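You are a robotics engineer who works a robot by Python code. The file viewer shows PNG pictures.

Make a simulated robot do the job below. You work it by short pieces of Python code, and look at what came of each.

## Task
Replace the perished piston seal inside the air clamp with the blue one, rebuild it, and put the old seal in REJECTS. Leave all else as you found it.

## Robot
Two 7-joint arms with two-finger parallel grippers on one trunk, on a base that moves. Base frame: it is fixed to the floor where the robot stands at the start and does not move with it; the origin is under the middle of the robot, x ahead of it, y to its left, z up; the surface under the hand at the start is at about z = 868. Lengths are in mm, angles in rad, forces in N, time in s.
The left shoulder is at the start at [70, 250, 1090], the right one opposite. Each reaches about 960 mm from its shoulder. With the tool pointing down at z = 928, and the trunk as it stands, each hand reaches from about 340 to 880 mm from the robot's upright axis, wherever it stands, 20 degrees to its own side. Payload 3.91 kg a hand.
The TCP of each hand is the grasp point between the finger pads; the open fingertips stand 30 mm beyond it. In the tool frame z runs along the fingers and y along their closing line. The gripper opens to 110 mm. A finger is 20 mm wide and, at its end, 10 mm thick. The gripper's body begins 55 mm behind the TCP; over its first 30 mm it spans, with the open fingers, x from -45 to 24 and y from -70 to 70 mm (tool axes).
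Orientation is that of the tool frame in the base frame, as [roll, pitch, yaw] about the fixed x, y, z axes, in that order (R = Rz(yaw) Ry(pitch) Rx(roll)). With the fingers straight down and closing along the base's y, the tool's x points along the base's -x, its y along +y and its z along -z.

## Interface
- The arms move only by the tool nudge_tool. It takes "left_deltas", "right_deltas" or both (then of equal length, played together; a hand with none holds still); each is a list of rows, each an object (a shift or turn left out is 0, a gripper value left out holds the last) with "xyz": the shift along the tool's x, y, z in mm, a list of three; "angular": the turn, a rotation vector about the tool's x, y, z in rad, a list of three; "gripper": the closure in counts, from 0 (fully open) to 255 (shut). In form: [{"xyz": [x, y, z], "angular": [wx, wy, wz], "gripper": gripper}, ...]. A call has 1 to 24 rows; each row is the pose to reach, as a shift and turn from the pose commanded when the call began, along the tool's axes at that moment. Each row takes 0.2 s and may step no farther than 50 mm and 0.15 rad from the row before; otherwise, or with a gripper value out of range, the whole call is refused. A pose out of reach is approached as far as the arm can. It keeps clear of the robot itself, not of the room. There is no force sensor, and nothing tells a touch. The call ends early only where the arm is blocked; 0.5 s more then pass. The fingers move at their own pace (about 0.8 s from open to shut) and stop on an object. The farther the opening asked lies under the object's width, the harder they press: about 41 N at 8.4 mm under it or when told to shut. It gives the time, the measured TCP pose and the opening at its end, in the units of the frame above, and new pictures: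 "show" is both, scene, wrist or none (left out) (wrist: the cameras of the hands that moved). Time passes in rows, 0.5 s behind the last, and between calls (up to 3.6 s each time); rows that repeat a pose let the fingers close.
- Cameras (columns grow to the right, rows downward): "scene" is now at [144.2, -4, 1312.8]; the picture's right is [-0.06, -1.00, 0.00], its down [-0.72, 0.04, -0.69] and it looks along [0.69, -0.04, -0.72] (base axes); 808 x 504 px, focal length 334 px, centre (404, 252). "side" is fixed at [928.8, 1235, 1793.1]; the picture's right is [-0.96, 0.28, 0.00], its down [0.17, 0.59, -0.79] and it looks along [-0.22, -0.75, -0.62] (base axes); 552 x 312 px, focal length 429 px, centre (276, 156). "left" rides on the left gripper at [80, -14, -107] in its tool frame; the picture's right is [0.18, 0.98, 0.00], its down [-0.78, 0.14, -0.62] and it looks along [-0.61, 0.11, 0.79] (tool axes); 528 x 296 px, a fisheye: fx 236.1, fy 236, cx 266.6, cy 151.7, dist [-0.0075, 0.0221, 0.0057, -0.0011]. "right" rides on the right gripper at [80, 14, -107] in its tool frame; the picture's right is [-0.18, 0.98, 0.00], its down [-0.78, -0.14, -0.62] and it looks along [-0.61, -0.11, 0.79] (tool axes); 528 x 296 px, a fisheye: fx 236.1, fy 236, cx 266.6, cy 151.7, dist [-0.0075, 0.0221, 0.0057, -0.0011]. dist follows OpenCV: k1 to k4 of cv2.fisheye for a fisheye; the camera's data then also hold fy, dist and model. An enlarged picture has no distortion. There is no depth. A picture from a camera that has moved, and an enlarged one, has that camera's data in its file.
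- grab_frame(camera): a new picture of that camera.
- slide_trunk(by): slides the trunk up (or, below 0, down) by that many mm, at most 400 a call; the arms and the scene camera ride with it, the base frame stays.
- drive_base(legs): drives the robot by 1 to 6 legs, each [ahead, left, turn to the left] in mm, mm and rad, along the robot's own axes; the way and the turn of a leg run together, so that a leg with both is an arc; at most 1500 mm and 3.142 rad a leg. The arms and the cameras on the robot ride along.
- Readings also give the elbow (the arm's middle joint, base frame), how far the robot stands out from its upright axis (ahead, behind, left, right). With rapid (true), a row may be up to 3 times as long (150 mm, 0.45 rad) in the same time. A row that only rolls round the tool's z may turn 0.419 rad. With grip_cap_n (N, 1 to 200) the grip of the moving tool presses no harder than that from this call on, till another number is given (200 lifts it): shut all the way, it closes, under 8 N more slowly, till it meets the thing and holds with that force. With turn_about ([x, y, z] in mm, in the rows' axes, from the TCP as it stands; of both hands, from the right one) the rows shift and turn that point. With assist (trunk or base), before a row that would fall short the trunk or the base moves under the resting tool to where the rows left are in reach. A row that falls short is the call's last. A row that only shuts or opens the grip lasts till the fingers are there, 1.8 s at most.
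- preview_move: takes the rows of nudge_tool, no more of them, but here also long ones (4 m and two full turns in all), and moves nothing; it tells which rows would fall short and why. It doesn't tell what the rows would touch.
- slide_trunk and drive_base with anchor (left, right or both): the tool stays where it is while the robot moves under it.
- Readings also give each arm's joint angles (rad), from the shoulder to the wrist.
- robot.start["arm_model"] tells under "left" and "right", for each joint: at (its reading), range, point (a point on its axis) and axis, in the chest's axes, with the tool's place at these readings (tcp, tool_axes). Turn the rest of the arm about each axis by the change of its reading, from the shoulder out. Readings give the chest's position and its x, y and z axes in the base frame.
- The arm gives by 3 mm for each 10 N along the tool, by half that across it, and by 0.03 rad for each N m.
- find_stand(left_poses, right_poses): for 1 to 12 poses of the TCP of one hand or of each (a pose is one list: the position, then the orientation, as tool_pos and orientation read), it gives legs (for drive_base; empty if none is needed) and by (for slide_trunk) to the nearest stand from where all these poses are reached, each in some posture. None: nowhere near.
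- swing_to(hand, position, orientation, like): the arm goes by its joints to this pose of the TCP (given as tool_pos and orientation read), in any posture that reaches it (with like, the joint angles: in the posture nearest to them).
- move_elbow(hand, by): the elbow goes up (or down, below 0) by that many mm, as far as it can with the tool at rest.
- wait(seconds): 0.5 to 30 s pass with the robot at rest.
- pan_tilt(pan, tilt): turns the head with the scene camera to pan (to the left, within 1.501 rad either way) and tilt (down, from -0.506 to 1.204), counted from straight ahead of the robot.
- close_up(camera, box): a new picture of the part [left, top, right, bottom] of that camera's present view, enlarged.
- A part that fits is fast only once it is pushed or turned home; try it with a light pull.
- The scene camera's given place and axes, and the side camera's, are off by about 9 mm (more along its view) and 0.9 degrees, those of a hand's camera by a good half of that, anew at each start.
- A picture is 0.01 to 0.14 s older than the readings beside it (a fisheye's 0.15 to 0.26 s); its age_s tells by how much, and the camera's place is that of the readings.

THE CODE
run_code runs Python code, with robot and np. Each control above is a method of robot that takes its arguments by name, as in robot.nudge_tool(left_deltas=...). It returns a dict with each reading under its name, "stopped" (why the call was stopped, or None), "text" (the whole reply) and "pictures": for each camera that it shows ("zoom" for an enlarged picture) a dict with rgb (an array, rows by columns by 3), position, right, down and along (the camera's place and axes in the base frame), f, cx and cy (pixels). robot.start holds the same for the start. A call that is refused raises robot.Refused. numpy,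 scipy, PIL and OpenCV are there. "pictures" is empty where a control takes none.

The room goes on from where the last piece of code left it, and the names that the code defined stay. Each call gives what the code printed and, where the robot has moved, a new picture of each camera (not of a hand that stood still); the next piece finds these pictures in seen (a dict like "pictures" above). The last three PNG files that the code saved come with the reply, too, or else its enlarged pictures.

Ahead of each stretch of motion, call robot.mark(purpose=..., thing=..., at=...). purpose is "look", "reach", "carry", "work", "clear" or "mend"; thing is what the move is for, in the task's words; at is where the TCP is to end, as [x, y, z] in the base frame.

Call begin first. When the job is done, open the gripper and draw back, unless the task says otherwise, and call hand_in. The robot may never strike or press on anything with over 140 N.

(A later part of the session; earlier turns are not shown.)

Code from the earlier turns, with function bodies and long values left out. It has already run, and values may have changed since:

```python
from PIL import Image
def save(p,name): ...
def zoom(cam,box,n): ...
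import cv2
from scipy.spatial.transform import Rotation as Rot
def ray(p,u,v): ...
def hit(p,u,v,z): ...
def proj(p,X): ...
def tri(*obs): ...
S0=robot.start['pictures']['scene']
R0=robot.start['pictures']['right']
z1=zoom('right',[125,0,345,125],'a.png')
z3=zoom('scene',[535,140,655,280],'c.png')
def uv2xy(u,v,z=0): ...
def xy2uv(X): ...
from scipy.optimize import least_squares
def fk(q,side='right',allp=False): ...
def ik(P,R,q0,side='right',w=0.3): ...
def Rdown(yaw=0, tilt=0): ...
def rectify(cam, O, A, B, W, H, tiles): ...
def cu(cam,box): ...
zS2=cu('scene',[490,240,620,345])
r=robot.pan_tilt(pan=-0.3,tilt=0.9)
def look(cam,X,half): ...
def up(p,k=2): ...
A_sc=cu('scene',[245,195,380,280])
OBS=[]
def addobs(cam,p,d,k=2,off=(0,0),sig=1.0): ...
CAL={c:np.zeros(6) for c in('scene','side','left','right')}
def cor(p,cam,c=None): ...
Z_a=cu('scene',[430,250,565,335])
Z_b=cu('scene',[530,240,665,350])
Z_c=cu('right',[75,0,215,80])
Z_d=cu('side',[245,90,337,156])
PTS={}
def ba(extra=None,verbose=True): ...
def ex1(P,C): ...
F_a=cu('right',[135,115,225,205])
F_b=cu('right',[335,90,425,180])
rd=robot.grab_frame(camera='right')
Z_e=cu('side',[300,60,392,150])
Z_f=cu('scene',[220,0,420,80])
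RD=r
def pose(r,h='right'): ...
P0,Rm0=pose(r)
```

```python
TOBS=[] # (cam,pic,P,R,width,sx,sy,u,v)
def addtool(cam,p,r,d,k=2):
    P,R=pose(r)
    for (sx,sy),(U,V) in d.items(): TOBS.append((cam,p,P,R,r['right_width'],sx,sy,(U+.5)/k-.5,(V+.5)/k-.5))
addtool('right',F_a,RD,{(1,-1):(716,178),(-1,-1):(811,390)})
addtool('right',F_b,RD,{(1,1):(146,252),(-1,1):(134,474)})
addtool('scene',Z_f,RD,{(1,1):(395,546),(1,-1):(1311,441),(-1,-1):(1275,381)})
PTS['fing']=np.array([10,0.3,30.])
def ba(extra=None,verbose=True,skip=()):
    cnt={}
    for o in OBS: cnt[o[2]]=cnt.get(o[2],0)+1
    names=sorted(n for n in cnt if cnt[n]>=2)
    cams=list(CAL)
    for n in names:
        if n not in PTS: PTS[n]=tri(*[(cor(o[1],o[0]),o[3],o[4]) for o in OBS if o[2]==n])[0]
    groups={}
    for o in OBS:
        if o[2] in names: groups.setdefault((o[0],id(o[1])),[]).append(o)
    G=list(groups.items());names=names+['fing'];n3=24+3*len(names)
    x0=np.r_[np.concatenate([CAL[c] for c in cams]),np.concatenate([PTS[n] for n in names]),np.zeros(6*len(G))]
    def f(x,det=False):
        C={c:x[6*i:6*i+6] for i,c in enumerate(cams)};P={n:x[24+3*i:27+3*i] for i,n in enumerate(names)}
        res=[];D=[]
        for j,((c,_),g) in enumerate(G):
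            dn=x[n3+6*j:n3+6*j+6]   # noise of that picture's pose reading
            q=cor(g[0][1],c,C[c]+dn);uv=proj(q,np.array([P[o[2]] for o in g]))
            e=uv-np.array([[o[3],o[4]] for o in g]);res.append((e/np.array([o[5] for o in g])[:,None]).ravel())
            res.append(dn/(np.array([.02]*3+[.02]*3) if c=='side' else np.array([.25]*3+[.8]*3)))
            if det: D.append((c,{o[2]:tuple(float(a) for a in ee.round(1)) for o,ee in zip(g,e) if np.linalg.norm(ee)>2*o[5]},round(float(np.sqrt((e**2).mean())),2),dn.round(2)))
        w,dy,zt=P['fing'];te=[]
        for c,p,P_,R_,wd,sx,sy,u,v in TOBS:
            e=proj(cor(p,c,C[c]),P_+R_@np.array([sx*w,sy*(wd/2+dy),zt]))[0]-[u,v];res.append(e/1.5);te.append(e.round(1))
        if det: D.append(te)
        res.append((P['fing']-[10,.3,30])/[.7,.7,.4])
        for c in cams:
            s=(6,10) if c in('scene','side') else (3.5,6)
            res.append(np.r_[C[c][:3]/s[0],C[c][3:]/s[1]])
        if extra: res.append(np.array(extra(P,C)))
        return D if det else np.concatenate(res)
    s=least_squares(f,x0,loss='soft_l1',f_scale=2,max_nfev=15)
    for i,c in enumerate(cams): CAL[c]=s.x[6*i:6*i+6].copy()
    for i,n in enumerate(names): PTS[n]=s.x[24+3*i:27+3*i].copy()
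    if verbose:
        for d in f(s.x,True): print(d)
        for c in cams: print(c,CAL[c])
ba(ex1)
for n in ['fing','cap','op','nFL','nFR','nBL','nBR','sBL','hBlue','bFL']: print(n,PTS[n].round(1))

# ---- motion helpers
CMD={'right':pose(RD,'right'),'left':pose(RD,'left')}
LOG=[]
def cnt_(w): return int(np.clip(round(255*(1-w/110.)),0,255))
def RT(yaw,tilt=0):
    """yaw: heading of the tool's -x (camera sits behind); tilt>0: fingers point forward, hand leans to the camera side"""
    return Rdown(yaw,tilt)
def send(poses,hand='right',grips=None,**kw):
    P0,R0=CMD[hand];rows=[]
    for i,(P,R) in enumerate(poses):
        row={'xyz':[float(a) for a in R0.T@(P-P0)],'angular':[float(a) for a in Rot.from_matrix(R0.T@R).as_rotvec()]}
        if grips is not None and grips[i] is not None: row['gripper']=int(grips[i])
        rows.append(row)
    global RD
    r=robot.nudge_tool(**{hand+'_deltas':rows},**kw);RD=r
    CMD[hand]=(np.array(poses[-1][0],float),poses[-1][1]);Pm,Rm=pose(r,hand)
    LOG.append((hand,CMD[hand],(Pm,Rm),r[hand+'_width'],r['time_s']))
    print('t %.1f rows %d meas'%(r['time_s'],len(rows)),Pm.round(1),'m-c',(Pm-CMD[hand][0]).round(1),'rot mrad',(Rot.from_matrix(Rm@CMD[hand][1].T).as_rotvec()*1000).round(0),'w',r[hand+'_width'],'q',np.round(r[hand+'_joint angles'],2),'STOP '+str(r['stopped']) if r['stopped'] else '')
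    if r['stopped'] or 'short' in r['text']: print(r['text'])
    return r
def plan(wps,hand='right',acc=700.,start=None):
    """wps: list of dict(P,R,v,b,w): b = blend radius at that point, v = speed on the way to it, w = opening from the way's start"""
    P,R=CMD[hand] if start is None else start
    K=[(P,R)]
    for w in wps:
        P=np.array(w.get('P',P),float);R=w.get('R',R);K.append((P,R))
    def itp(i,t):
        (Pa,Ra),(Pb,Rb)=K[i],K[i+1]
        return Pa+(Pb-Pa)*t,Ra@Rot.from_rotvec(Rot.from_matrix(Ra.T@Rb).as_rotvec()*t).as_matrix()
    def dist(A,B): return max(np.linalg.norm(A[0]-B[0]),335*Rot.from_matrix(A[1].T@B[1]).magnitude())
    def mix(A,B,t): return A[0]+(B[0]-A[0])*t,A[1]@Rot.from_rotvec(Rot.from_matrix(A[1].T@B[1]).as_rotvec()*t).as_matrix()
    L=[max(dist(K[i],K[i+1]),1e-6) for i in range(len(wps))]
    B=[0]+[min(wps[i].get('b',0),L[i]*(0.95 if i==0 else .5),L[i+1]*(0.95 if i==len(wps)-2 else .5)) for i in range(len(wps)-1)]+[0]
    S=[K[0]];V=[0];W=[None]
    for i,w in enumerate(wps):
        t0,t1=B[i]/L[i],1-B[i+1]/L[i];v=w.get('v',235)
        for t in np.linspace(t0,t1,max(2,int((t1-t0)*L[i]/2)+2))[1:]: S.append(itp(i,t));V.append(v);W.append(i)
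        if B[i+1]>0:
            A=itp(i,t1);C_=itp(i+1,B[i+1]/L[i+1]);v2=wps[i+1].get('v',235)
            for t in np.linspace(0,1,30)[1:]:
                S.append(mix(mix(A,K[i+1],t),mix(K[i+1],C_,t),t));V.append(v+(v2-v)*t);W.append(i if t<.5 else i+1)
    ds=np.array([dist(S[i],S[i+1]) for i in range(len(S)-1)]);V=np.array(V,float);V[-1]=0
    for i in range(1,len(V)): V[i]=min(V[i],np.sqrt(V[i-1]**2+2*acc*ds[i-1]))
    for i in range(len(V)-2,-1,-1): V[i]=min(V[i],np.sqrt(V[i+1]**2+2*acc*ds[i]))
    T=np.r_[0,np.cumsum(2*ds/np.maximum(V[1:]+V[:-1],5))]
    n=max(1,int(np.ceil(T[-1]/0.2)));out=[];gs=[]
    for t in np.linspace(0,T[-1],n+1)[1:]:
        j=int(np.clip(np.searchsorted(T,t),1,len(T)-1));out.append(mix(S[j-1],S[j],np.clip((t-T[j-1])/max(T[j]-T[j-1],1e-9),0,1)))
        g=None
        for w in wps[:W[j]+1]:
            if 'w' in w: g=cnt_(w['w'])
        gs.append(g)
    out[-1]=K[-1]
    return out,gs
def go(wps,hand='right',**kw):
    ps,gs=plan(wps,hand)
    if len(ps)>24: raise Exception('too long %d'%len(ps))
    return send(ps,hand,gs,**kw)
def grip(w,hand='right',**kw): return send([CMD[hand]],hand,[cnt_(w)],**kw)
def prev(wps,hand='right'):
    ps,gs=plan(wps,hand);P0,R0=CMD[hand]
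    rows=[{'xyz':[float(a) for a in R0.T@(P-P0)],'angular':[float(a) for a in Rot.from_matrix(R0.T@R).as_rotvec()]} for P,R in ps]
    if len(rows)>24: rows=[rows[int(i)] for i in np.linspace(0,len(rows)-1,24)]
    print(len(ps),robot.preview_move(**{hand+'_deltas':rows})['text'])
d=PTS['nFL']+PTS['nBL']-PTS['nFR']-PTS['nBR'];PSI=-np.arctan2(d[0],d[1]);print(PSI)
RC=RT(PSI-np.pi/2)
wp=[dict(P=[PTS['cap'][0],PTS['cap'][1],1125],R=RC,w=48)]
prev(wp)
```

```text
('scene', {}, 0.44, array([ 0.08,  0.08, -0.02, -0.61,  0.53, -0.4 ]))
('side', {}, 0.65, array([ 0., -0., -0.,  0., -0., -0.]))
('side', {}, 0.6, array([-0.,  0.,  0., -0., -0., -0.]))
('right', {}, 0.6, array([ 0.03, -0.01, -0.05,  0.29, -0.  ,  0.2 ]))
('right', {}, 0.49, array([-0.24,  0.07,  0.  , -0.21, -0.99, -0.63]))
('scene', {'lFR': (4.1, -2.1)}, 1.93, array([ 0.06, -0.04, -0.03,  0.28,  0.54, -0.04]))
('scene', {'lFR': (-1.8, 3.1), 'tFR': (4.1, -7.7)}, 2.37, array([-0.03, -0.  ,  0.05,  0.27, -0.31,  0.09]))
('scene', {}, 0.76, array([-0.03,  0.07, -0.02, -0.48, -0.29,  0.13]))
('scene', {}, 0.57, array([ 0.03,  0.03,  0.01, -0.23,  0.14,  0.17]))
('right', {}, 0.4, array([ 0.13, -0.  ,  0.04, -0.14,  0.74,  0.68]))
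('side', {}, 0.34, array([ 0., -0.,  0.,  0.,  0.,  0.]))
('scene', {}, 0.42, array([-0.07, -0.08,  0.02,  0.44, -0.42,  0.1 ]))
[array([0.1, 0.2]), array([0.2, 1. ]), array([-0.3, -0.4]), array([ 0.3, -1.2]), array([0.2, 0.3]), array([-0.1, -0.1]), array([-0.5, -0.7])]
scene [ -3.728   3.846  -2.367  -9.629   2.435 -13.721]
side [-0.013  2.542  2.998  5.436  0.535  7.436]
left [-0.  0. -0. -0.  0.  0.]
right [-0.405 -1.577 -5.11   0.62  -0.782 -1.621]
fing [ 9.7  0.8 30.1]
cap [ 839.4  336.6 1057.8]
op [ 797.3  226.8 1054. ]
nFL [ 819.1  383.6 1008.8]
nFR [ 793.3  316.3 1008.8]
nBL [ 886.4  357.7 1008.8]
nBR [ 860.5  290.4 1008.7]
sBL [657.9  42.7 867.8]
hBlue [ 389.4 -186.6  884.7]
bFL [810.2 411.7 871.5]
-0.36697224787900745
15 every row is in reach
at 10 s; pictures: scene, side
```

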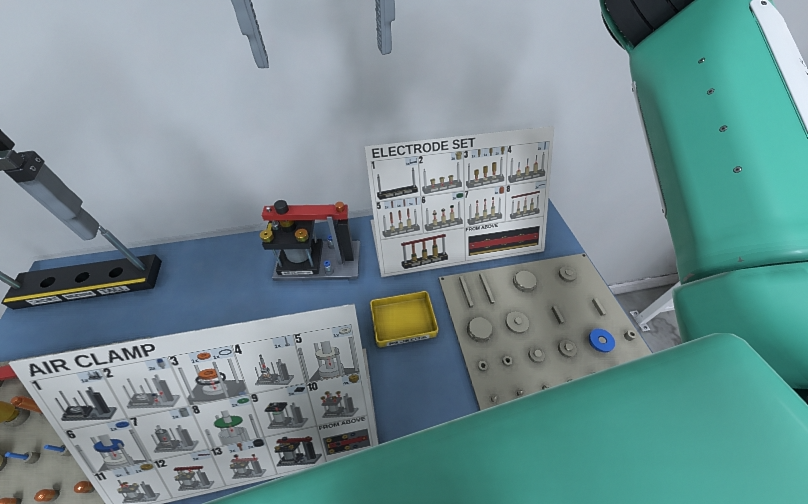

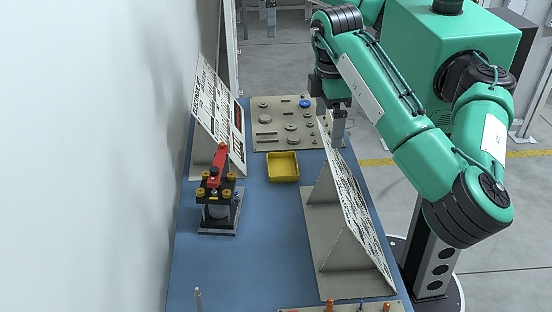

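```python
robot.mark(purpose="reach",thing="black cap of the air clamp",at=[839.4,336.6,1074])
r=go([dict(P=[PTS['cap'][0],PTS['cap'][1],1110],R=RC,w=46)])
print(r['text'])
B_r1=look('right',[845,350,1020],60);B_r2=look('right',PTS['op'],45);B_sc=cu('scene',[245,165,380,250])
Image.fromarray(up(B_r1)).save('g1.png');Image.fromarray(up(B_r2)).save('g2.png');Image.fromarray(up(B_sc)).save('g3.png')
```

```text
t 13.8 rows 15 meas [ 836.6  335.9 1112.6] m-c [-2.8 -0.7  2.6] rot mrad [ 1. -1.  0.] w 46.5 q [ 1.66  0.03 -1.78  1.12 -1.4   1.43 -0.24] 
time_s: 13.8
left_tool_pos: [617.3, 556.7, 1313.4]
left_orientation: [-3.14, -0.002, 3.028]
left_width: 110.2
left_joint angles: [1.634, 1.004, -1.056, 2.171, 1.944, -2.009, 1.26]
left_elbow: [528.9, 878.9, 1343.6]
right_tool_pos: [836.6, 335.9, 1112.6]
right_orientation: [3.141, -0.001, 1.204]
right_width: 46.5
right_joint angles: [1.665, 0.026, -1.775, 1.122, -1.398, 1.429, -0.244]
right_elbow: [603.7, 45.0, 1349.7]
right joints allow a turn about the tool's z of: [3.316, -2.618]
trunk travel left (down, up): [-754.0, 186.0]
robot x, y, heading: [165.0, 334.9, -0.112]
stands out: [727.0, 290.0, 660.0, 317.0]
chest position: [172.9, 338.0, 1318.2]
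chest axes: [[0.9935, -0.1135, -0.0041], [0.1134, 0.9935, -0.0015], [0.0042, 0.001, 1.0]]
head pan, tilt: [-0.298, 0.899]
at 14 s; pictures: scene, right, side, g1.png, g2.png, g3.png
```

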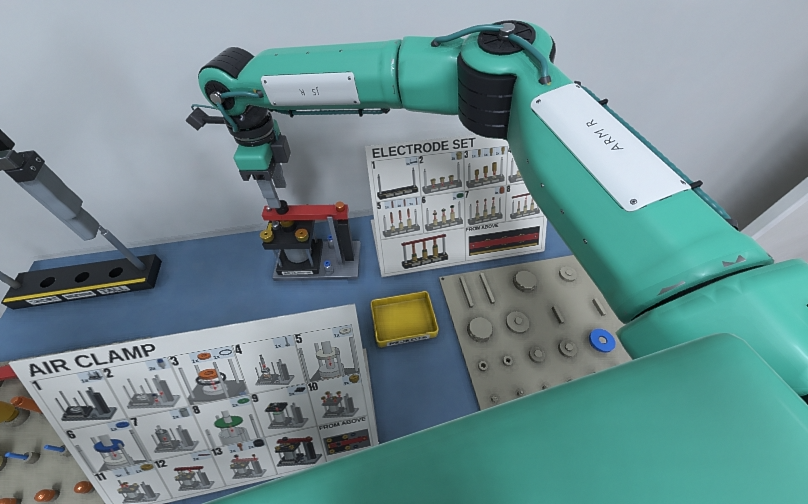

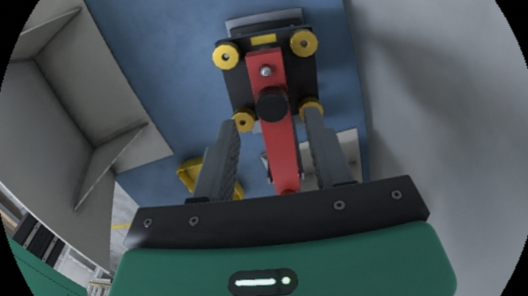

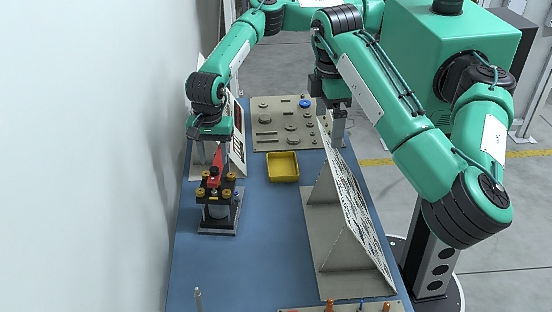

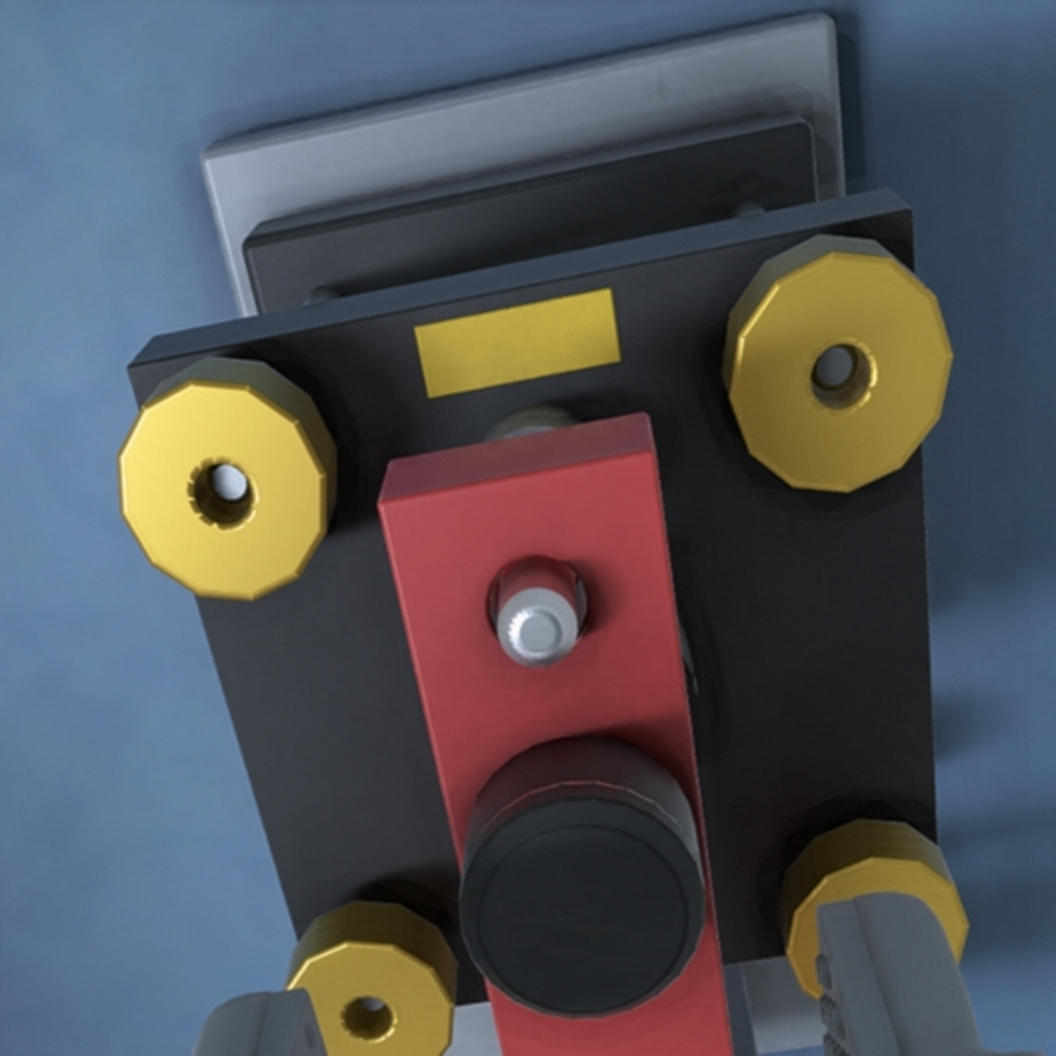

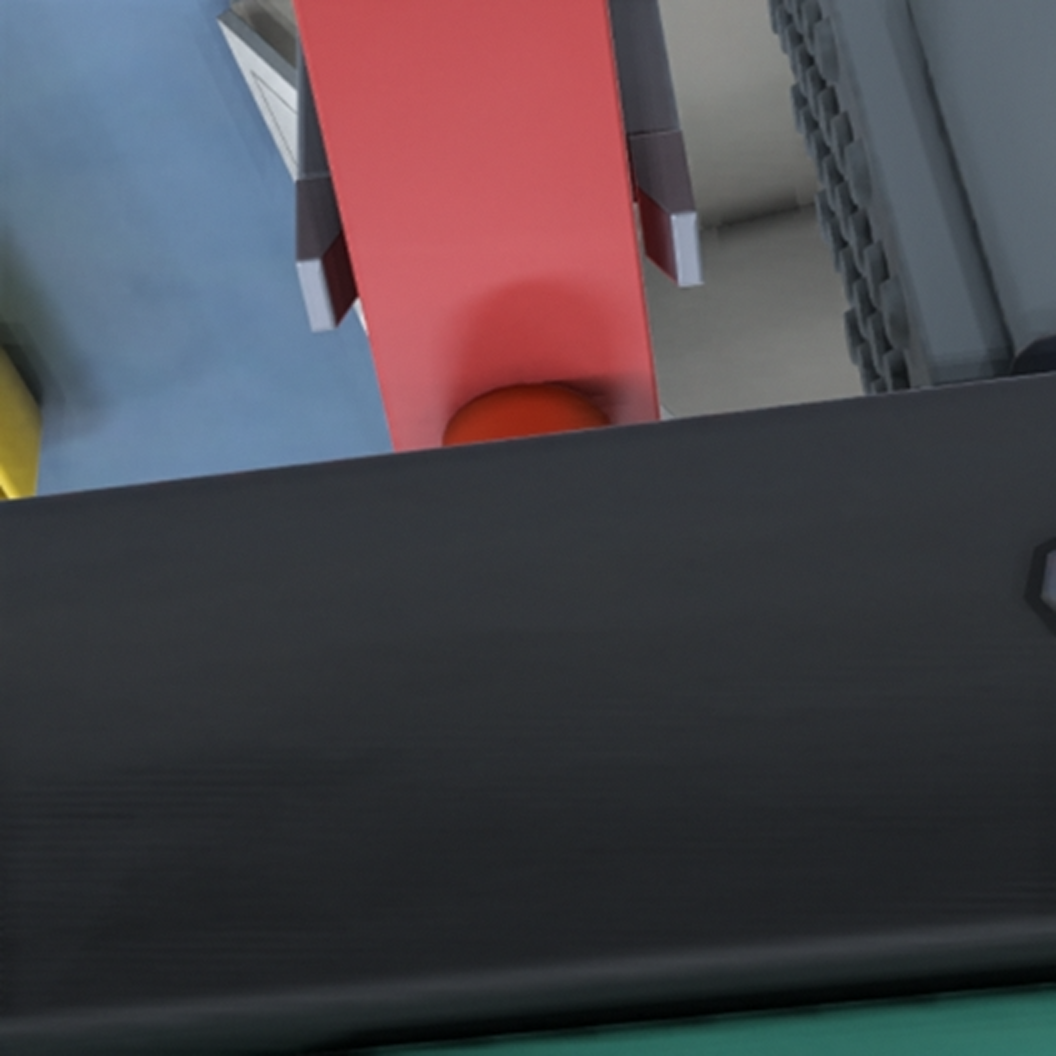

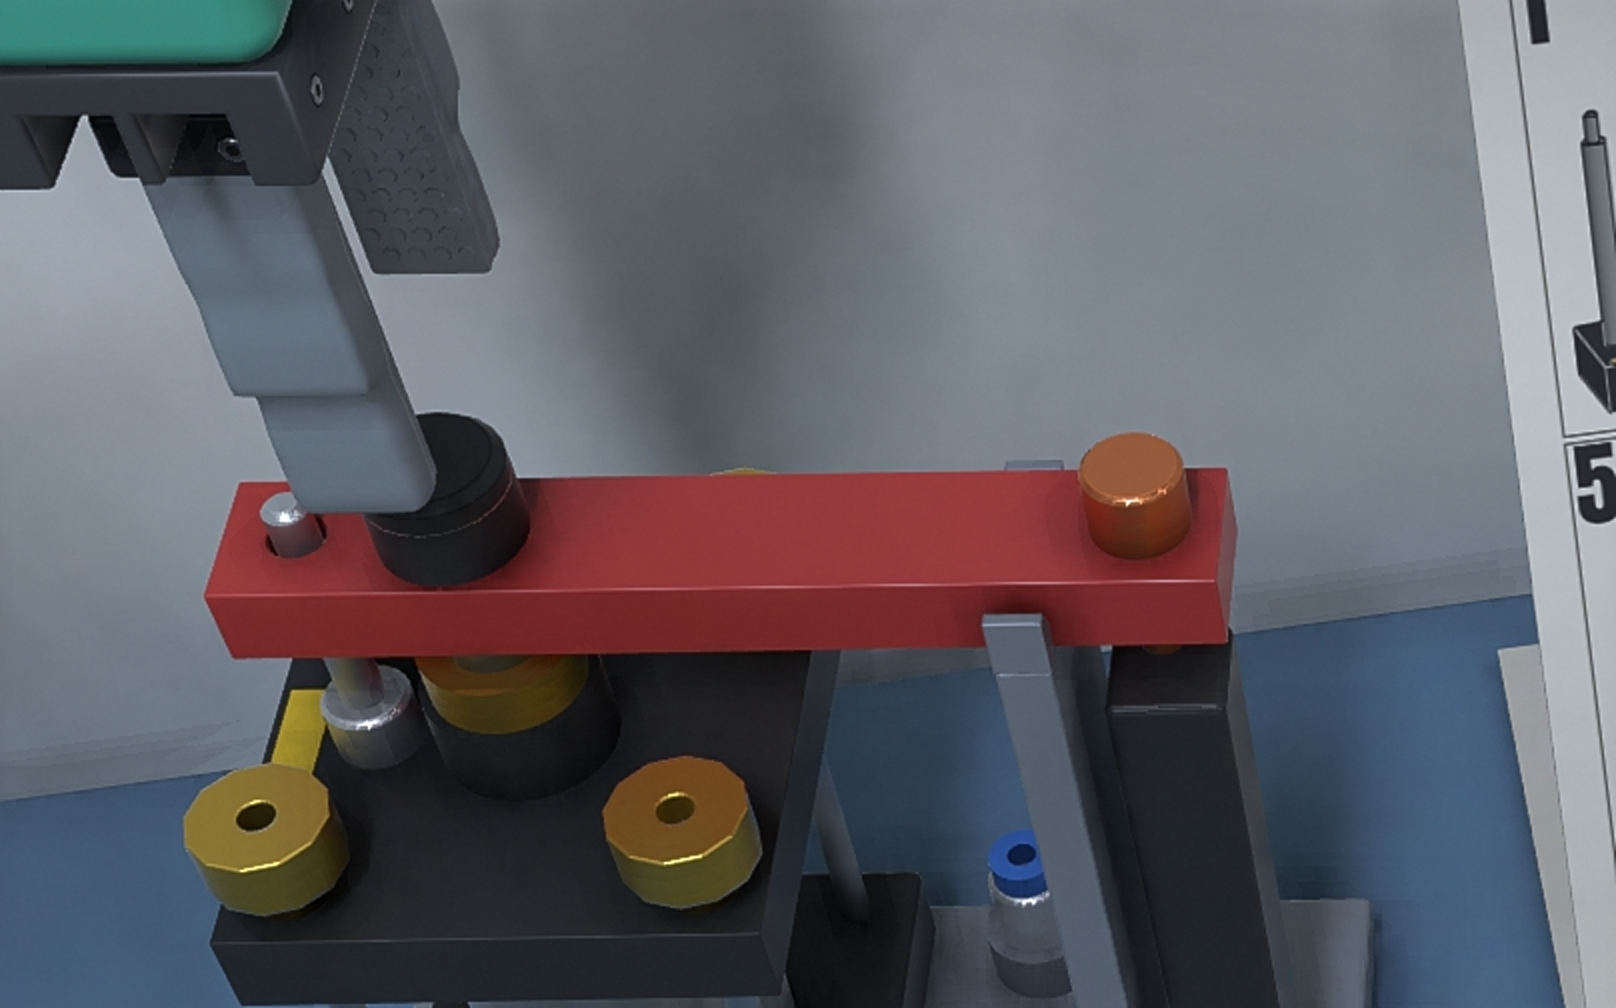

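```python
def camR(p):
    U_,_,Vt=np.linalg.svd(np.stack([p['right'],p['down'],p['along']],1).astype(float));return U_@Vt
Pa,Ra=TOBS[0][2],TOBS[0][3]
MOUNT=(Ra.T@(np.array(F_a['position'])-Pa),Ra.T@camR(F_a));print(MOUNT)
def toolfrom(p):
    R=camR(p)@MOUNT[1].T;return np.array(p['position'])-R@MOUNT[0],R
print(toolfrom(B_r1)[0],toolfrom(seen['right'])[0],toolfrom(robot.grab_frame(camera='right')['pictures']['right'])[0],pose(r)[0])
addobs('right',B_r1,dict(nFL=(222,493),nBL=(843,375),nFR=(368,1017),gp=(539,634),cap=(584,919),lFL=(378,502),lBL=(656,450),tFL=(128,367),tBL=(912,209),tbFL=(155,336),bFL=(202,157)))
addobs('scene',B_sc,dict(nFL=(256,815),nFR=(675,808),op=(1131,466),gp=(285,507),lFL=(206,596),lBL=(240,483),lBR=(1227,468),lFR=(1217,580),tFL=(212,943),tFR=(760,933)))
addtool('right',B_r1,RD,{(1,-1):(306,990),(1,1):(817,908)})
addtool('scene',B_sc,RD,{(1,1):(375,273),(-1,1):(490,272)})
ba(ex1)
for n in ['fing','cap','op','gp','nFL','nFR','nBL','nBR','sBL','hBlue','bFL','lFL','lBL','lFR','lBR','tFL','tFR','tBL']: print(n,PTS[n].round(1))
```

```text
(array([  81.139,   12.22 , -107.689]), array([[-0.18 , -0.775, -0.606],
       [ 0.984, -0.142, -0.11 ],
       [-0.   , -0.616,  0.788]]))
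[ 838.841  332.084 1111.539] [ 838.841  332.084 1111.539] [ 838.841  332.084 1111.539] [ 836.6  335.9 1112.6]
('scene', {}, 0.46, array([ 0.16, -0.05,  0.02,  0.01,  1.31,  0.4 ]))
('side', {}, 0.67, array([-0.,  0., -0., -0., -0., -0.]))
('side', {'bFL': (-0.7, -2.1)}, 0.65, array([-0., -0.,  0.,  0., -0.,  0.]))
('right', {}, 0.7, array([-0.1 ,  0.12, -0.02, -0.24, -0.77,  0.35]))
('right', {}, 0.48, array([-0.22,  0.07, -0.01, -0.19, -0.94, -0.54]))
('scene', {'lFR': (4.1, -2.9)}, 2.08, array([ 0.08, -0.11, -0.05,  0.76,  0.91, -0.31]))
('scene', {'lFR': (-2.1, 2.7), 'tFR': (4.3, -7.5)}, 2.41, array([ 0.04, -0.02,  0.02,  0.2 ,  0.5 , -0.18]))
('scene', {}, 0.76, array([-0.01,  0.06, -0.03, -0.47, -0.11,  0.11]))
('scene', {}, 0.6, array([ 0.05,  0.03,  0.01, -0.28,  0.27,  0.17]))
('right', {}, 0.39, array([ 0.1 , -0.  ,  0.03, -0.09,  0.56,  0.55]))
('side', {}, 0.38, array([ 0.,  0.,  0., -0.,  0.,  0.]))
('scene', {}, 0.5, array([-0.06, -0.15,  0.03,  0.86, -0.33,  0.11]))
('right', {}, 0.53, array([-1.26, -0.92, -0.01,  1.12, -0.55, -0.12]))
('scene', {}, 0.37, array([ 0.15, -0.02,  0.02,  0.06,  1.31,  0.39]))
[array([4.3, 5.2]), array([2.9, 2. ]), array([2.3, 3.6]), array([ 3. , -1.1]), array([-0.2,  0.6]), array([0.1, 0.4]), array([0.1, 1. ]), array([-21.3,  -4.8]), array([-15.7,  -5.7]), array([-3.9,  0.4]), array([-4.7,  0.1])]
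scene [ -4.184   5.975  -3.14   -5.475   3.983 -12.333]
side [-2.25  -0.514  4.666  4.674  1.843 10.111]
left [-0.  0.  0.  0.  0. -0.]
right [-0.596 -2.304 -6.261 -2.187 -2.435 -0.273]
fing [ 9.4  1.1 30.1]
cap [ 839.6  334.7 1059.7]
op [ 797.2  225.3 1055.9]
gp [ 849.4  360.1 1049.7]
nFL [ 819.2  381.8 1010.9]
nFR [ 793.2  314.7 1010.9]
nBL [ 886.6  355.6 1010.9]
nBR [ 860.5  288.6 1010.8]
sBL [657.8  41.9 869.3]
hBlue [ 388.9 -186.6  885.8]
bFL [810.5 409.5 874. ]
lFL [ 841.1  377.2 1042.1]
lBL [ 867.1  367.2 1042.1]
lFR [ 779.6  217.2 1042. ]
lBR [ 805.2  207.5 1042. ]
tFL [812.5 396.7 990.4]
tFR [778.4 307.9 989.9]
tBL [901.6 362.4 990.9]
at 14 s; pictures: none, as the robot has not moved
```

```python
MOUNT=(np.array([80.,14,-107]),MOUNT[1])
print(toolfrom(B_r1),pose(r))
for p in (A_sc,B_sc): print(p['position'],p['right'],p['along'],np.array(p['right']).tolist())
# tool poses for the fingertip sightings, from the hand camera's place
def retool():
    for i,t in enumerate(TOBS):
        P,R=toolfrom(F_a if i<7 else B_r1);TOBS[i]=t[:2]+(P,R)+t[4:]
retool()
ba(ex1)
for n in ['fing','cap','op','gp','nFL','nFR','nBL','nBR','sBL','hBlue','bFL']: print(n,PTS[n].round(1))
def fkbase(r,side='right'):
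    T,R=fk(np.array(r[side+'_joint angles']),side);A=np.array(r['chest axes']).T
    return np.array(r['chest position'])+A@T,A@R
print(fkbase(r)[0],fkbase(robot.start)[0],toolfrom(R0)[0],robot.start['right_tool_pos'])
```

```text
(array([ 837.587,  333.783, 1112.233]), array([[ 0.357,  0.934, -0.003],
       [ 0.934, -0.357,  0.001],
       [ 0.   , -0.003, -1.   ]])) (array([ 836.6,  335.9, 1112.6]), array([[ 0.359,  0.933,  0.001],
       [ 0.933, -0.359,  0.001],
       [ 0.001,  0.001, -1.   ]]))
[ 299.4  299.  1532.9] [-0.4   -0.917  0.002] [ 0.568 -0.249 -0.785] [-0.3999, -0.9166, 0.002]
[ 300.1  299.7 1532.8] [-0.4   -0.916  0.003] [ 0.567 -0.25  -0.785] [-0.3999, -0.9165, 0.0026]
('scene', {}, 0.44, array([ 0.08,  0.01,  0.02, -0.2 ,  0.68, -0.04]))
('side', {}, 0.67, array([-0., -0., -0.,  0., -0., -0.]))
('side', {'bFL': (-0.8, -1.9)}, 0.63, array([-0., -0.,  0.,  0., -0.,  0.]))
('right', {}, 0.68, array([ 0.01,  0.1 , -0.06, -0.17, -0.09,  0.46]))
('right', {}, 0.48, array([-0.18,  0.09,  0.01, -0.33, -0.74, -0.47]))
('scene', {'lFR': (4.2, -2.6)}, 1.95, array([ 0.07, -0.09, -0.04,  0.66,  0.74, -0.26]))
('scene', {'lFR': (-2.0, 3.1), 'tFR': (4.1, -7.4)}, 2.38, array([ 0.02,  0.03,  0.02, -0.12,  0.21,  0.06]))
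('scene', {}, 0.76, array([ 0.  ,  0.06, -0.03, -0.49, -0.03,  0.08]))
('scene', {}, 0.59, array([ 0.06,  0.03,  0.01, -0.25,  0.37,  0.11]))
('right', {}, 0.39, array([ 0.08,  0.  ,  0.02, -0.06,  0.38,  0.46]))
('side', {}, 0.36, array([ 0.,  0.,  0., -0.,  0.,  0.]))
('scene', {}, 0.44, array([-0.08, -0.1 ,  0.02,  0.51, -0.48,  0.11]))
('right', {}, 0.45, array([-0.25, -0.25,  0.03,  0.63, -0.22, -0.08]))
('scene', {}, 0.33, array([ 0.09,  0.03,  0.  , -0.25,  0.63,  0.09]))
[array([0.6, 1.3]), array([0.6, 1.3]), array([0.1, 0. ]), array([ 0.7, -1.5]), array([1. , 0.8]), array([-0.2,  0.2]), array([-0.5,  0. ]), array([-0.6, -0.4]), array([ 0.1, -0.9]), array([-2.1, -0.3]), array([-1.8, -0.7])]
scene [ -1.991   4.892  -2.825  -6.661   2.413 -12.405]
side [-0.755 -1.457  5.997  4.496  0.906  9.281]
left [-0.  0.  0.  0.  0.  0.]
right [-2.404 -2.227 -5.977 -1.592 -0.931 -0.603]
fing [ 9.6  0.7 30.1]
cap [ 838.9  334.3 1060. ]
op [ 796.6  224.8 1056.2]
gp [ 848.6  359.6 1050.1]
nFL [ 818.5  381.3 1011.3]
nFR [ 792.5  314.2 1011.3]
nBL [ 885.8  355.3 1011.2]
nBR [ 859.8  288.3 1011.2]
sBL [657.5  40.9 869.4]
hBlue [ 389.  -187.7  885.8]
bFL [809.7 409.1 874.4]
[ 834.07   334.464 1113.767] [ 494.784  -48.102 1188.773] [ 498.052  -47.214 1188.291] [498.5, -47.6, 1186.7]
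at 14 s; pictures: none, as the robot has not moved
```

```python
HL=[]
def state(hand='right',pr=True):
    p=robot.grab_frame(camera=hand)['pictures'][hand];P,R=toolfrom(p)
    off=P-CMD[hand][0];HL.append((CMD[hand],(P,R),pose(RD,hand)))
    if pr: print('   cam-tool',P.round(1),'cam-c',off.round(1),'rot',(Rot.from_matrix(R@CMD[hand][1].T).as_rotvec()*1000).round(0))
    return P,R
P,R=state();OFF=P-CMD['right'][0]
G={}
tgt=np.r_[PTS['cap'][:2],1076.]
go([dict(P=tgt-OFF,R=RC,v=100)]);state()
C1=look('right',tgt+[0,0,-25],45)
grip(0);state()
G['cap']=CMD['right']
C2=look('right',tgt+[0,0,-25],45)
Image.fromarray(np.hstack([C1['rgb'],C2['rgb']])).save('h1.png')
```

```text
cam-tool [ 837.6  333.8 1112.2] cam-c [-1.8 -2.8  2.2] rot [1. 3. 2.]
t 14.8 rows 3 meas [ 838.5  335.3 1075.7] m-c [-2.2 -1.8  1.9] rot mrad [2. 1. 0.] w 46.5 q [ 1.62  0.02 -1.8   1.1  -1.43  1.39 -0.25] 
   cam-tool [ 839.2  334.4 1075.1] cam-c [-1.5 -2.7  1.3] rot [1. 4. 3.]
t 15.6 rows 1 meas [ 839.   335.4 1075.7] m-c [-1.7 -1.7  1.9] rot mrad [-2. -3.  0.] w 24.6 q [ 1.62  0.02 -1.8   1.11 -1.43  1.39 -0.25] 
   cam-tool [ 840.2  335.3 1075.5] cam-c [-0.6 -1.8  1.8] rot [-2. -3.  2.]
at 16 s; pictures: scene, right, side, h1.png
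```

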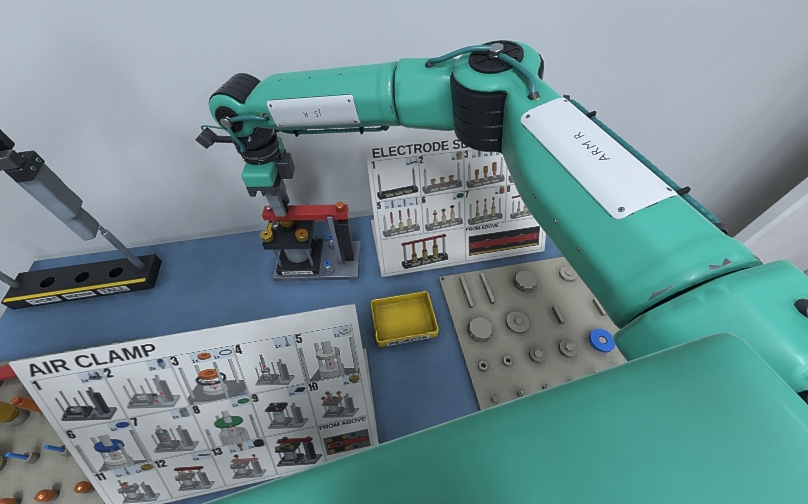

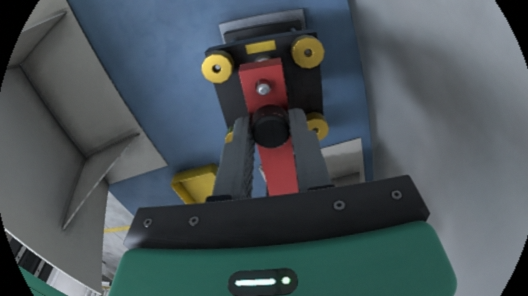

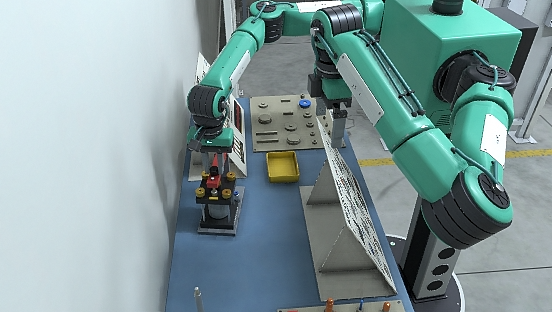

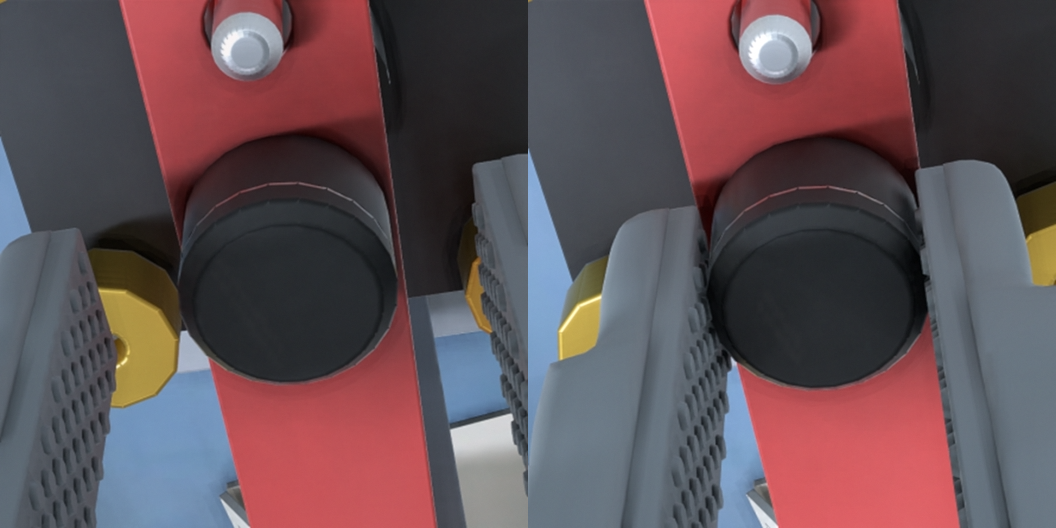

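```python
print(C1['cx'],C1['cy'],C2['cx'],C2['cy'],C1['f'],C2['f'])
robot.mark(purpose="work",thing="black cap (pull it off the piston rod)",at=[839,334.3,1106])
go([dict(P=G['cap'][0]+[0,0,30],v=35)]);state()
C3=look('right',tgt+[0,0,-25],60);C4=cu('scene',[245,165,380,250])
Image.fromarray(C3['rgb']).save('h2.png');Image.fromarray(C4['rgb']).save('h3.png')
```

```text
260.3 414.7 264.6 406.1 1327.3 1327.3
t 17.1 rows 5 meas [ 838.8  339.  1105.4] m-c [-1.9  1.9  1.6] rot mrad [-2. -1.  0.] w 24.6 q [ 1.66  0.02 -1.78  1.11 -1.41  1.43 -0.25] 
   cam-tool [ 839.6  337.7 1106.9] cam-c [-1.1  0.6  3.1] rot [-1.  0.  3.]
at 17 s; pictures: scene, right, side, h2.png, h3.png
```

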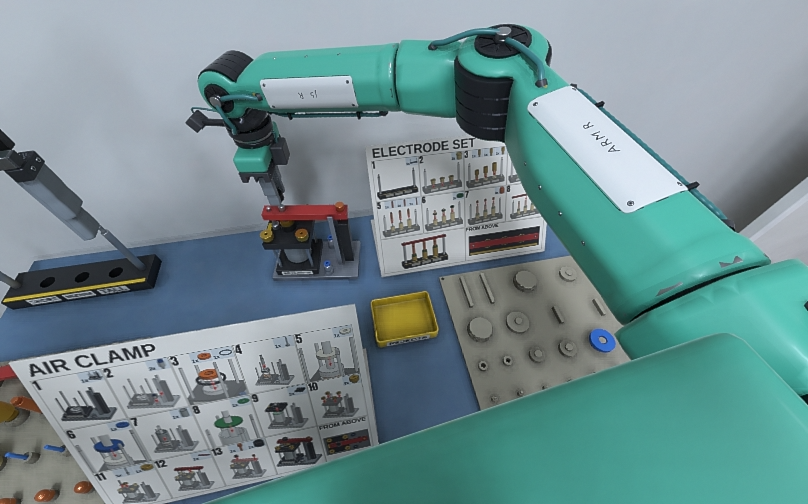

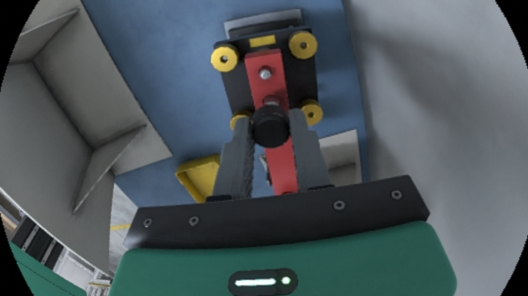

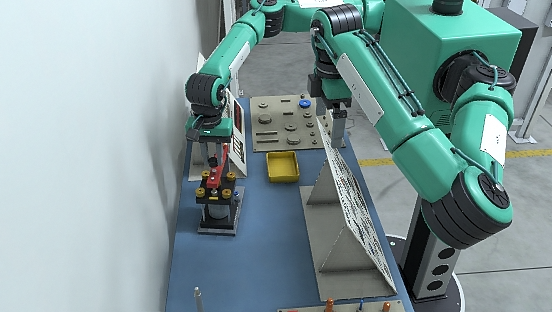

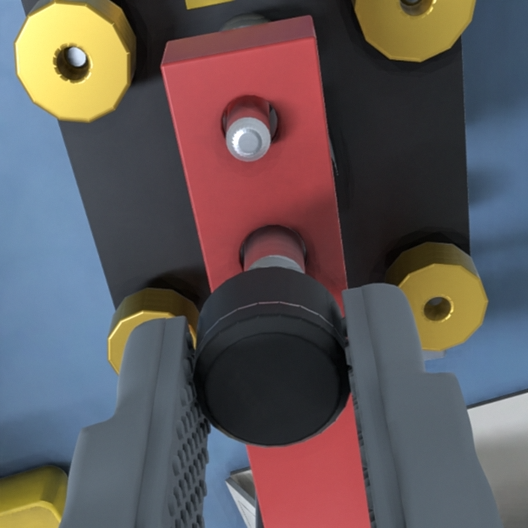

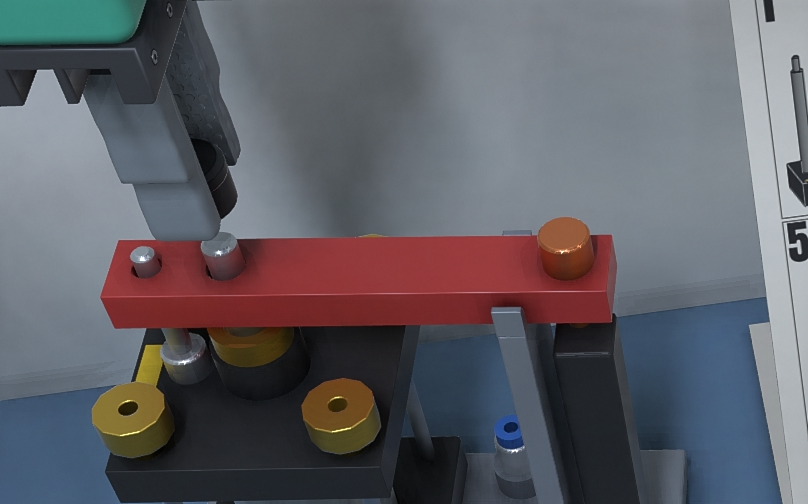

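```python
def pnp(p,d,k=1,cam='right'):
    X=np.array([PTS[n] for n in d]);uv=(np.array(list(d.values()),float)+.5)/k-.5
    def f(x): return np.r_[((proj(cor(p,cam,CAL[cam]+x),X)-uv)/0.7).ravel(),x[:3]/1.5,x[3:]/3]
    s=least_squares(f,np.zeros(6));q=cor(p,cam,CAL[cam]+s.x)
    q=cor(q,cam,-CAL[cam]);P,R=toolfrom(q)
    print('pnp',P.round(2),'vs cam',(P-toolfrom(p)[0]).round(2),'rot vs RC',(Rot.from_matrix(R@RC.T).as_rotvec()*1000).round(1),'rms',np.sqrt((s.fun[:-6]**2).mean()).round(2))
    return P,R
pnp(B_r1,dict(nFL=(222,493),nBL=(843,375),nFR=(368,1017),gp=(539,634),lFL=(378,502),lBL=(656,450),tFL=(128,367),tBL=(912,209)),k=2)
pnp(C3,dict(nFL=(71,62),nBR=(437,308),gp=(249,140),lFL=(162,64),lBL=(316,45)))
print(hit(cor(C1,'right'),246,50,1050.1)-toolfrom(C1)[0],hit(cor(C2,'right'),775-528,54,1050.1)-toolfrom(C2)[0],hit(cor(C3,'right'),249,140,1050.1)-toolfrom(C3)[0])
addobs('right',z1,dict(hGl=(121,25),hCap=(199,30),hN4=(276,31),hN3=(354,33),hN2=(430,36)),k=1,sig=1.5)
addobs('right',Z_c,dict(hGl=(166,72),hCap=(280,63),hN4=(399,48),hN3=(514,30),hN2=(633,12)),sig=1.5)
addobs('side',Z_d,dict(hN4=(867,243),hN3=(890,313),hN2=(914,386)))
for n in ['hGl','hCap','hN4','hN3','hN2']:
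    PTS[n],e=tri(*[(cor(o[1],o[0]),o[3],o[4]) for o in OBS if o[2]==n]);print(n,PTS[n].round(1),xy2uv(PTS[n]).round(1),e)
for n in ['hOP','hGP','hBlue','hW','hG','hD1','hD2']: print(n,PTS[n].round(1),xy2uv(PTS[n]).round(1))
Image.fromarray(up(z1)).save('i1.png')
```

```text
pnp [ 837.31  334.17 1111.58] vs cam [-0.28  0.39 -0.65] rot vs RC [0.3 1.2 3. ] rms 0.37
pnp [ 838.27  334.88 1108.49] vs cam [-1.38 -2.81  1.6 ] rot vs RC [-3.  -1.7 10.9] rms 3.41
[ 11.449  28.048 -25.007] [ 10.51   26.793 -25.424] [ 10.779  25.562 -56.79 ]
hGl [ 326.4 -175.8  886.9] [ 355.7 -104.6  886.9] [0.32, 0.32]
hCap [ 338.7 -125.6  888.5] [357.3 -52.9 888.5] [0.19, 0.19]
hN4 [348.1 -76.  883.9] [356.3  -2.5 883.9] [0.75, 0.38, 0.37]
hN3 [358.4 -24.8 884.1] [355.8  49.7 884.1] [0.83, 0.55, 0.54]
hN2 [368.7  25.9 883.6] [355.4 101.5 883.6] [0.4, 0.05, 0.43]
hOP [ 314.3 -234.8  888.7] [ 356.  -164.8  888.7]
hGP [ 374.9 -255.6  884.6] [ 419.6 -172.6  884.6]
hBlue [ 389.  -187.7  885.8] [ 419.3 -103.3  885.8]
hW [ 403.7 -115.9  883.7] [418.9 -30.  883.7]
hG [492.9 -54.3 884.5] [493.5  48.6 884.5]
hD1 [ 573.1 -131.8  884.6] [588.  -10.6 884.6]
hD2 [509.8  29.5 885.7] [492.7 134.1 885.7]
at 17 s; pictures: i1.png
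```

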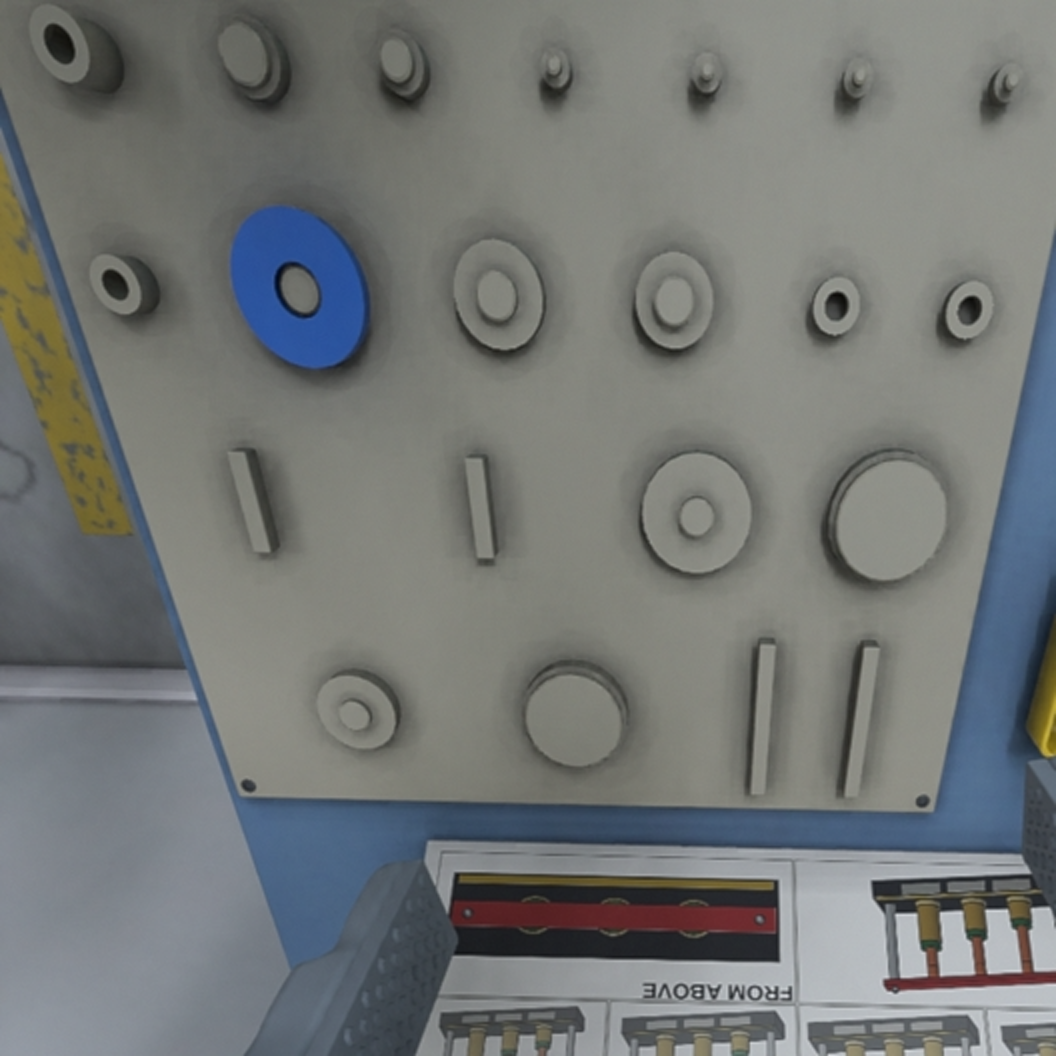

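```python
from scipy.ndimage import map_coordinates,gaussian_filter
def fitc(p,cam,c,r,sr=2.0,arc=(0,360),fixr=False,pol=0,it=3,n=90,ax=None):
    """fit a level circle (centre c, radius r) to edges; sr: search range in mm; arc in degrees about base x"""
    q=cor(p,cam);im=gaussian_filter(p['rgb'].astype(float),(1,1,0));c=np.array(c,float)
    arcs=arc if isinstance(arc,list) else [arc]
    a=np.concatenate([np.radians(np.linspace(*A,max(8,int(n*(A[1]-A[0])/360)),endpoint=False)) for A in arcs]);D=np.stack([np.cos(a),np.sin(a),0*a],1)
    for k in range(it):
        t=np.arange(-sr,sr+1e-6,0.04);X=c+D[:,None]*(r+t)[None,:,None]
        uv=proj(q,X.reshape(-1,3)).reshape(len(a),len(t),2)
        v=np.stack([map_coordinates(im[...,j],[uv[...,1],uv[...,0]],order=1,mode='nearest') for j in range(3)],-1)
        g=np.gradient(v,axis=1);g=np.linalg.norm(g,axis=-1) if pol==0 else np.maximum(pol*g.sum(-1),0)
        j=g.argmax(1);E=X[np.arange(len(a)),j];w=np.sqrt(np.minimum(g.max(1)/max(np.median(g.max(1)),1e-6),1.5))
        s=least_squares(lambda x:w*(np.linalg.norm(E[:,:2]-x[:2],axis=1)-(r if fixr else x[2])),[c[0],c[1],r],loss='cauchy',f_scale=0.12)
        c[:2]=s.x[:2];r=r if fixr else s.x[2];sr=max(sr*0.5,0.5)
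    return c,r,float(np.mean(np.abs(s.fun)<0.2))
def draw(p,cam,circs=(),pts=(),k=2):
    q=cor(p,cam);im=up(p,k).copy()
    for c,r in circs:
        a=np.radians(np.arange(0,360,10));uv=(proj(q,np.array(c)+r*np.stack([np.cos(a),np.sin(a),0*a],1))+.5)*k-.5
        for u,v in uv: cv2.circle(im,(int(round(u)),int(round(v))),1,(0,255,0),-1)
        u,v=(proj(q,c)[0]+.5)*k-.5;cv2.drawMarker(im,(int(round(u)),int(round(v))),(0,255,0),cv2.MARKER_CROSS,8,1)
    for X in pts:
        u,v=(proj(q,X)[0]+.5)*k-.5;cv2.drawMarker(im,(int(round(u)),int(round(v))),(255,0,255),cv2.MARKER_CROSS,10,1)
    return im
_n=[0]
def show(*ims):
    h=max(i.shape[0] for i in ims);im=np.hstack([np.pad(i,((0,h-i.shape[0]),(0,0),(0,0))) for i in ims]).astype(np.uint8)
    _n[0]+=1;Image.fromarray(im).save('v%03d.png'%_n[0])
def intool(p,X): P,R=toolfrom(p);return R.T@(np.array(X)-P)
def fromtool(p,x): P,R=toolfrom(p);return P+R@np.array(x,float)
for p in (C2,C3):
    c,rr,ql=fitc(p,'right',fromtool(p,[0,0,15.4]),10.5,sr=1.2);print(intool(p,c),rr,ql)
HELD=intool(C3,c)
im1=draw(C3,'right',[(c,rr)])
def transit(P,R,zc=None,up0=0,w=None,frac=0.3,drop=40):
    P=np.array(P,float);A=CMD['right'][0]
    wp=[]
    if up0: wp.append(dict(P=A+[0,0,up0],b=min(up0,40)*0.9))
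    return wp,A,P
hover=PTS['hCap']+[0,0,33+40]
A=CMD['right'][0];OFF=np.array([-1.3,-1.2,1.5])
robot.mark(purpose="carry",thing="black cap to its peg on the mat",at=[338.7,-125.6,913])
go([dict(P=np.r_[A[:2]+(hover[:2]-A[:2])*0.35,1112],b=120),dict(P=hover-OFF+[0,0,60],b=45),dict(P=hover-OFF,v=150)]);state()
D1=look('right',PTS['hCap'],50)
show(im1,draw(D1,'right',pts=[PTS['hCap'],PTS['hGl'],PTS['hN4']]))
```

```text
[ 1.803  0.125 15.399] 10.933141623873176 0.7222222222222222
[ 1.817  0.095 15.398] 10.974637555933153 0.5111111111111111
t 20.9 rows 18 meas [ 462.4  -11.6 1051.8] m-c [122.4 112.8  91.8] rot mrad [-1. -1.  0.] w 24.6 q [ 1.72  1.36 -2.03  2.52 -1.81  1.36 -0.14] 
time_s: 20.9
left_tool_pos: [618.3, 554.3, 1314.8]
left_orientation: [-3.141, -0.002, 3.028]
left_width: 110.2
left_joint angles: [1.63, 1.004, -1.058, 2.168, 1.939, -2.007, 1.255]
left_elbow: [527.1, 877.6, 1342.1]
right_tool_pos: [462.4, -11.6, 1051.8]
right_orientation: [3.14, 0.0, 1.204]
right_width: 24.6
right_joint angles: [1.721, 1.361, -2.03, 2.517, -1.813, 1.363, -0.145]
right_elbow: [263.9, -316.9, 1325.7]
right hand out of reach, approached as far as the arm can: row 13 (row 13: joint 4 at its end (1 is at the shoulder); short by 42.0 mm and 0.0 rad)
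right joints allow a turn about the tool's z of: [3.142, -2.793]
trunk travel left (down, up): [-754.0, 186.0]
robot x, y, heading: [165.0, 334.9, -0.112]
stands out: [474.0, 290.0, 658.0, 711.0]
chest position: [171.3, 336.3, 1318.7]
chest axes: [[0.9935, -0.1135, -0.0028], [0.1135, 0.9935, 0.0002], [0.0028, -0.0005, 1.0]]
head pan, tilt: [-0.298, 0.899]
   cam-tool [ 462.   -11.6 1054.1] cam-c [122.1 112.8  94.1] rot [-2. -1.  2.]
at 21 s; pictures: scene, right, side
```

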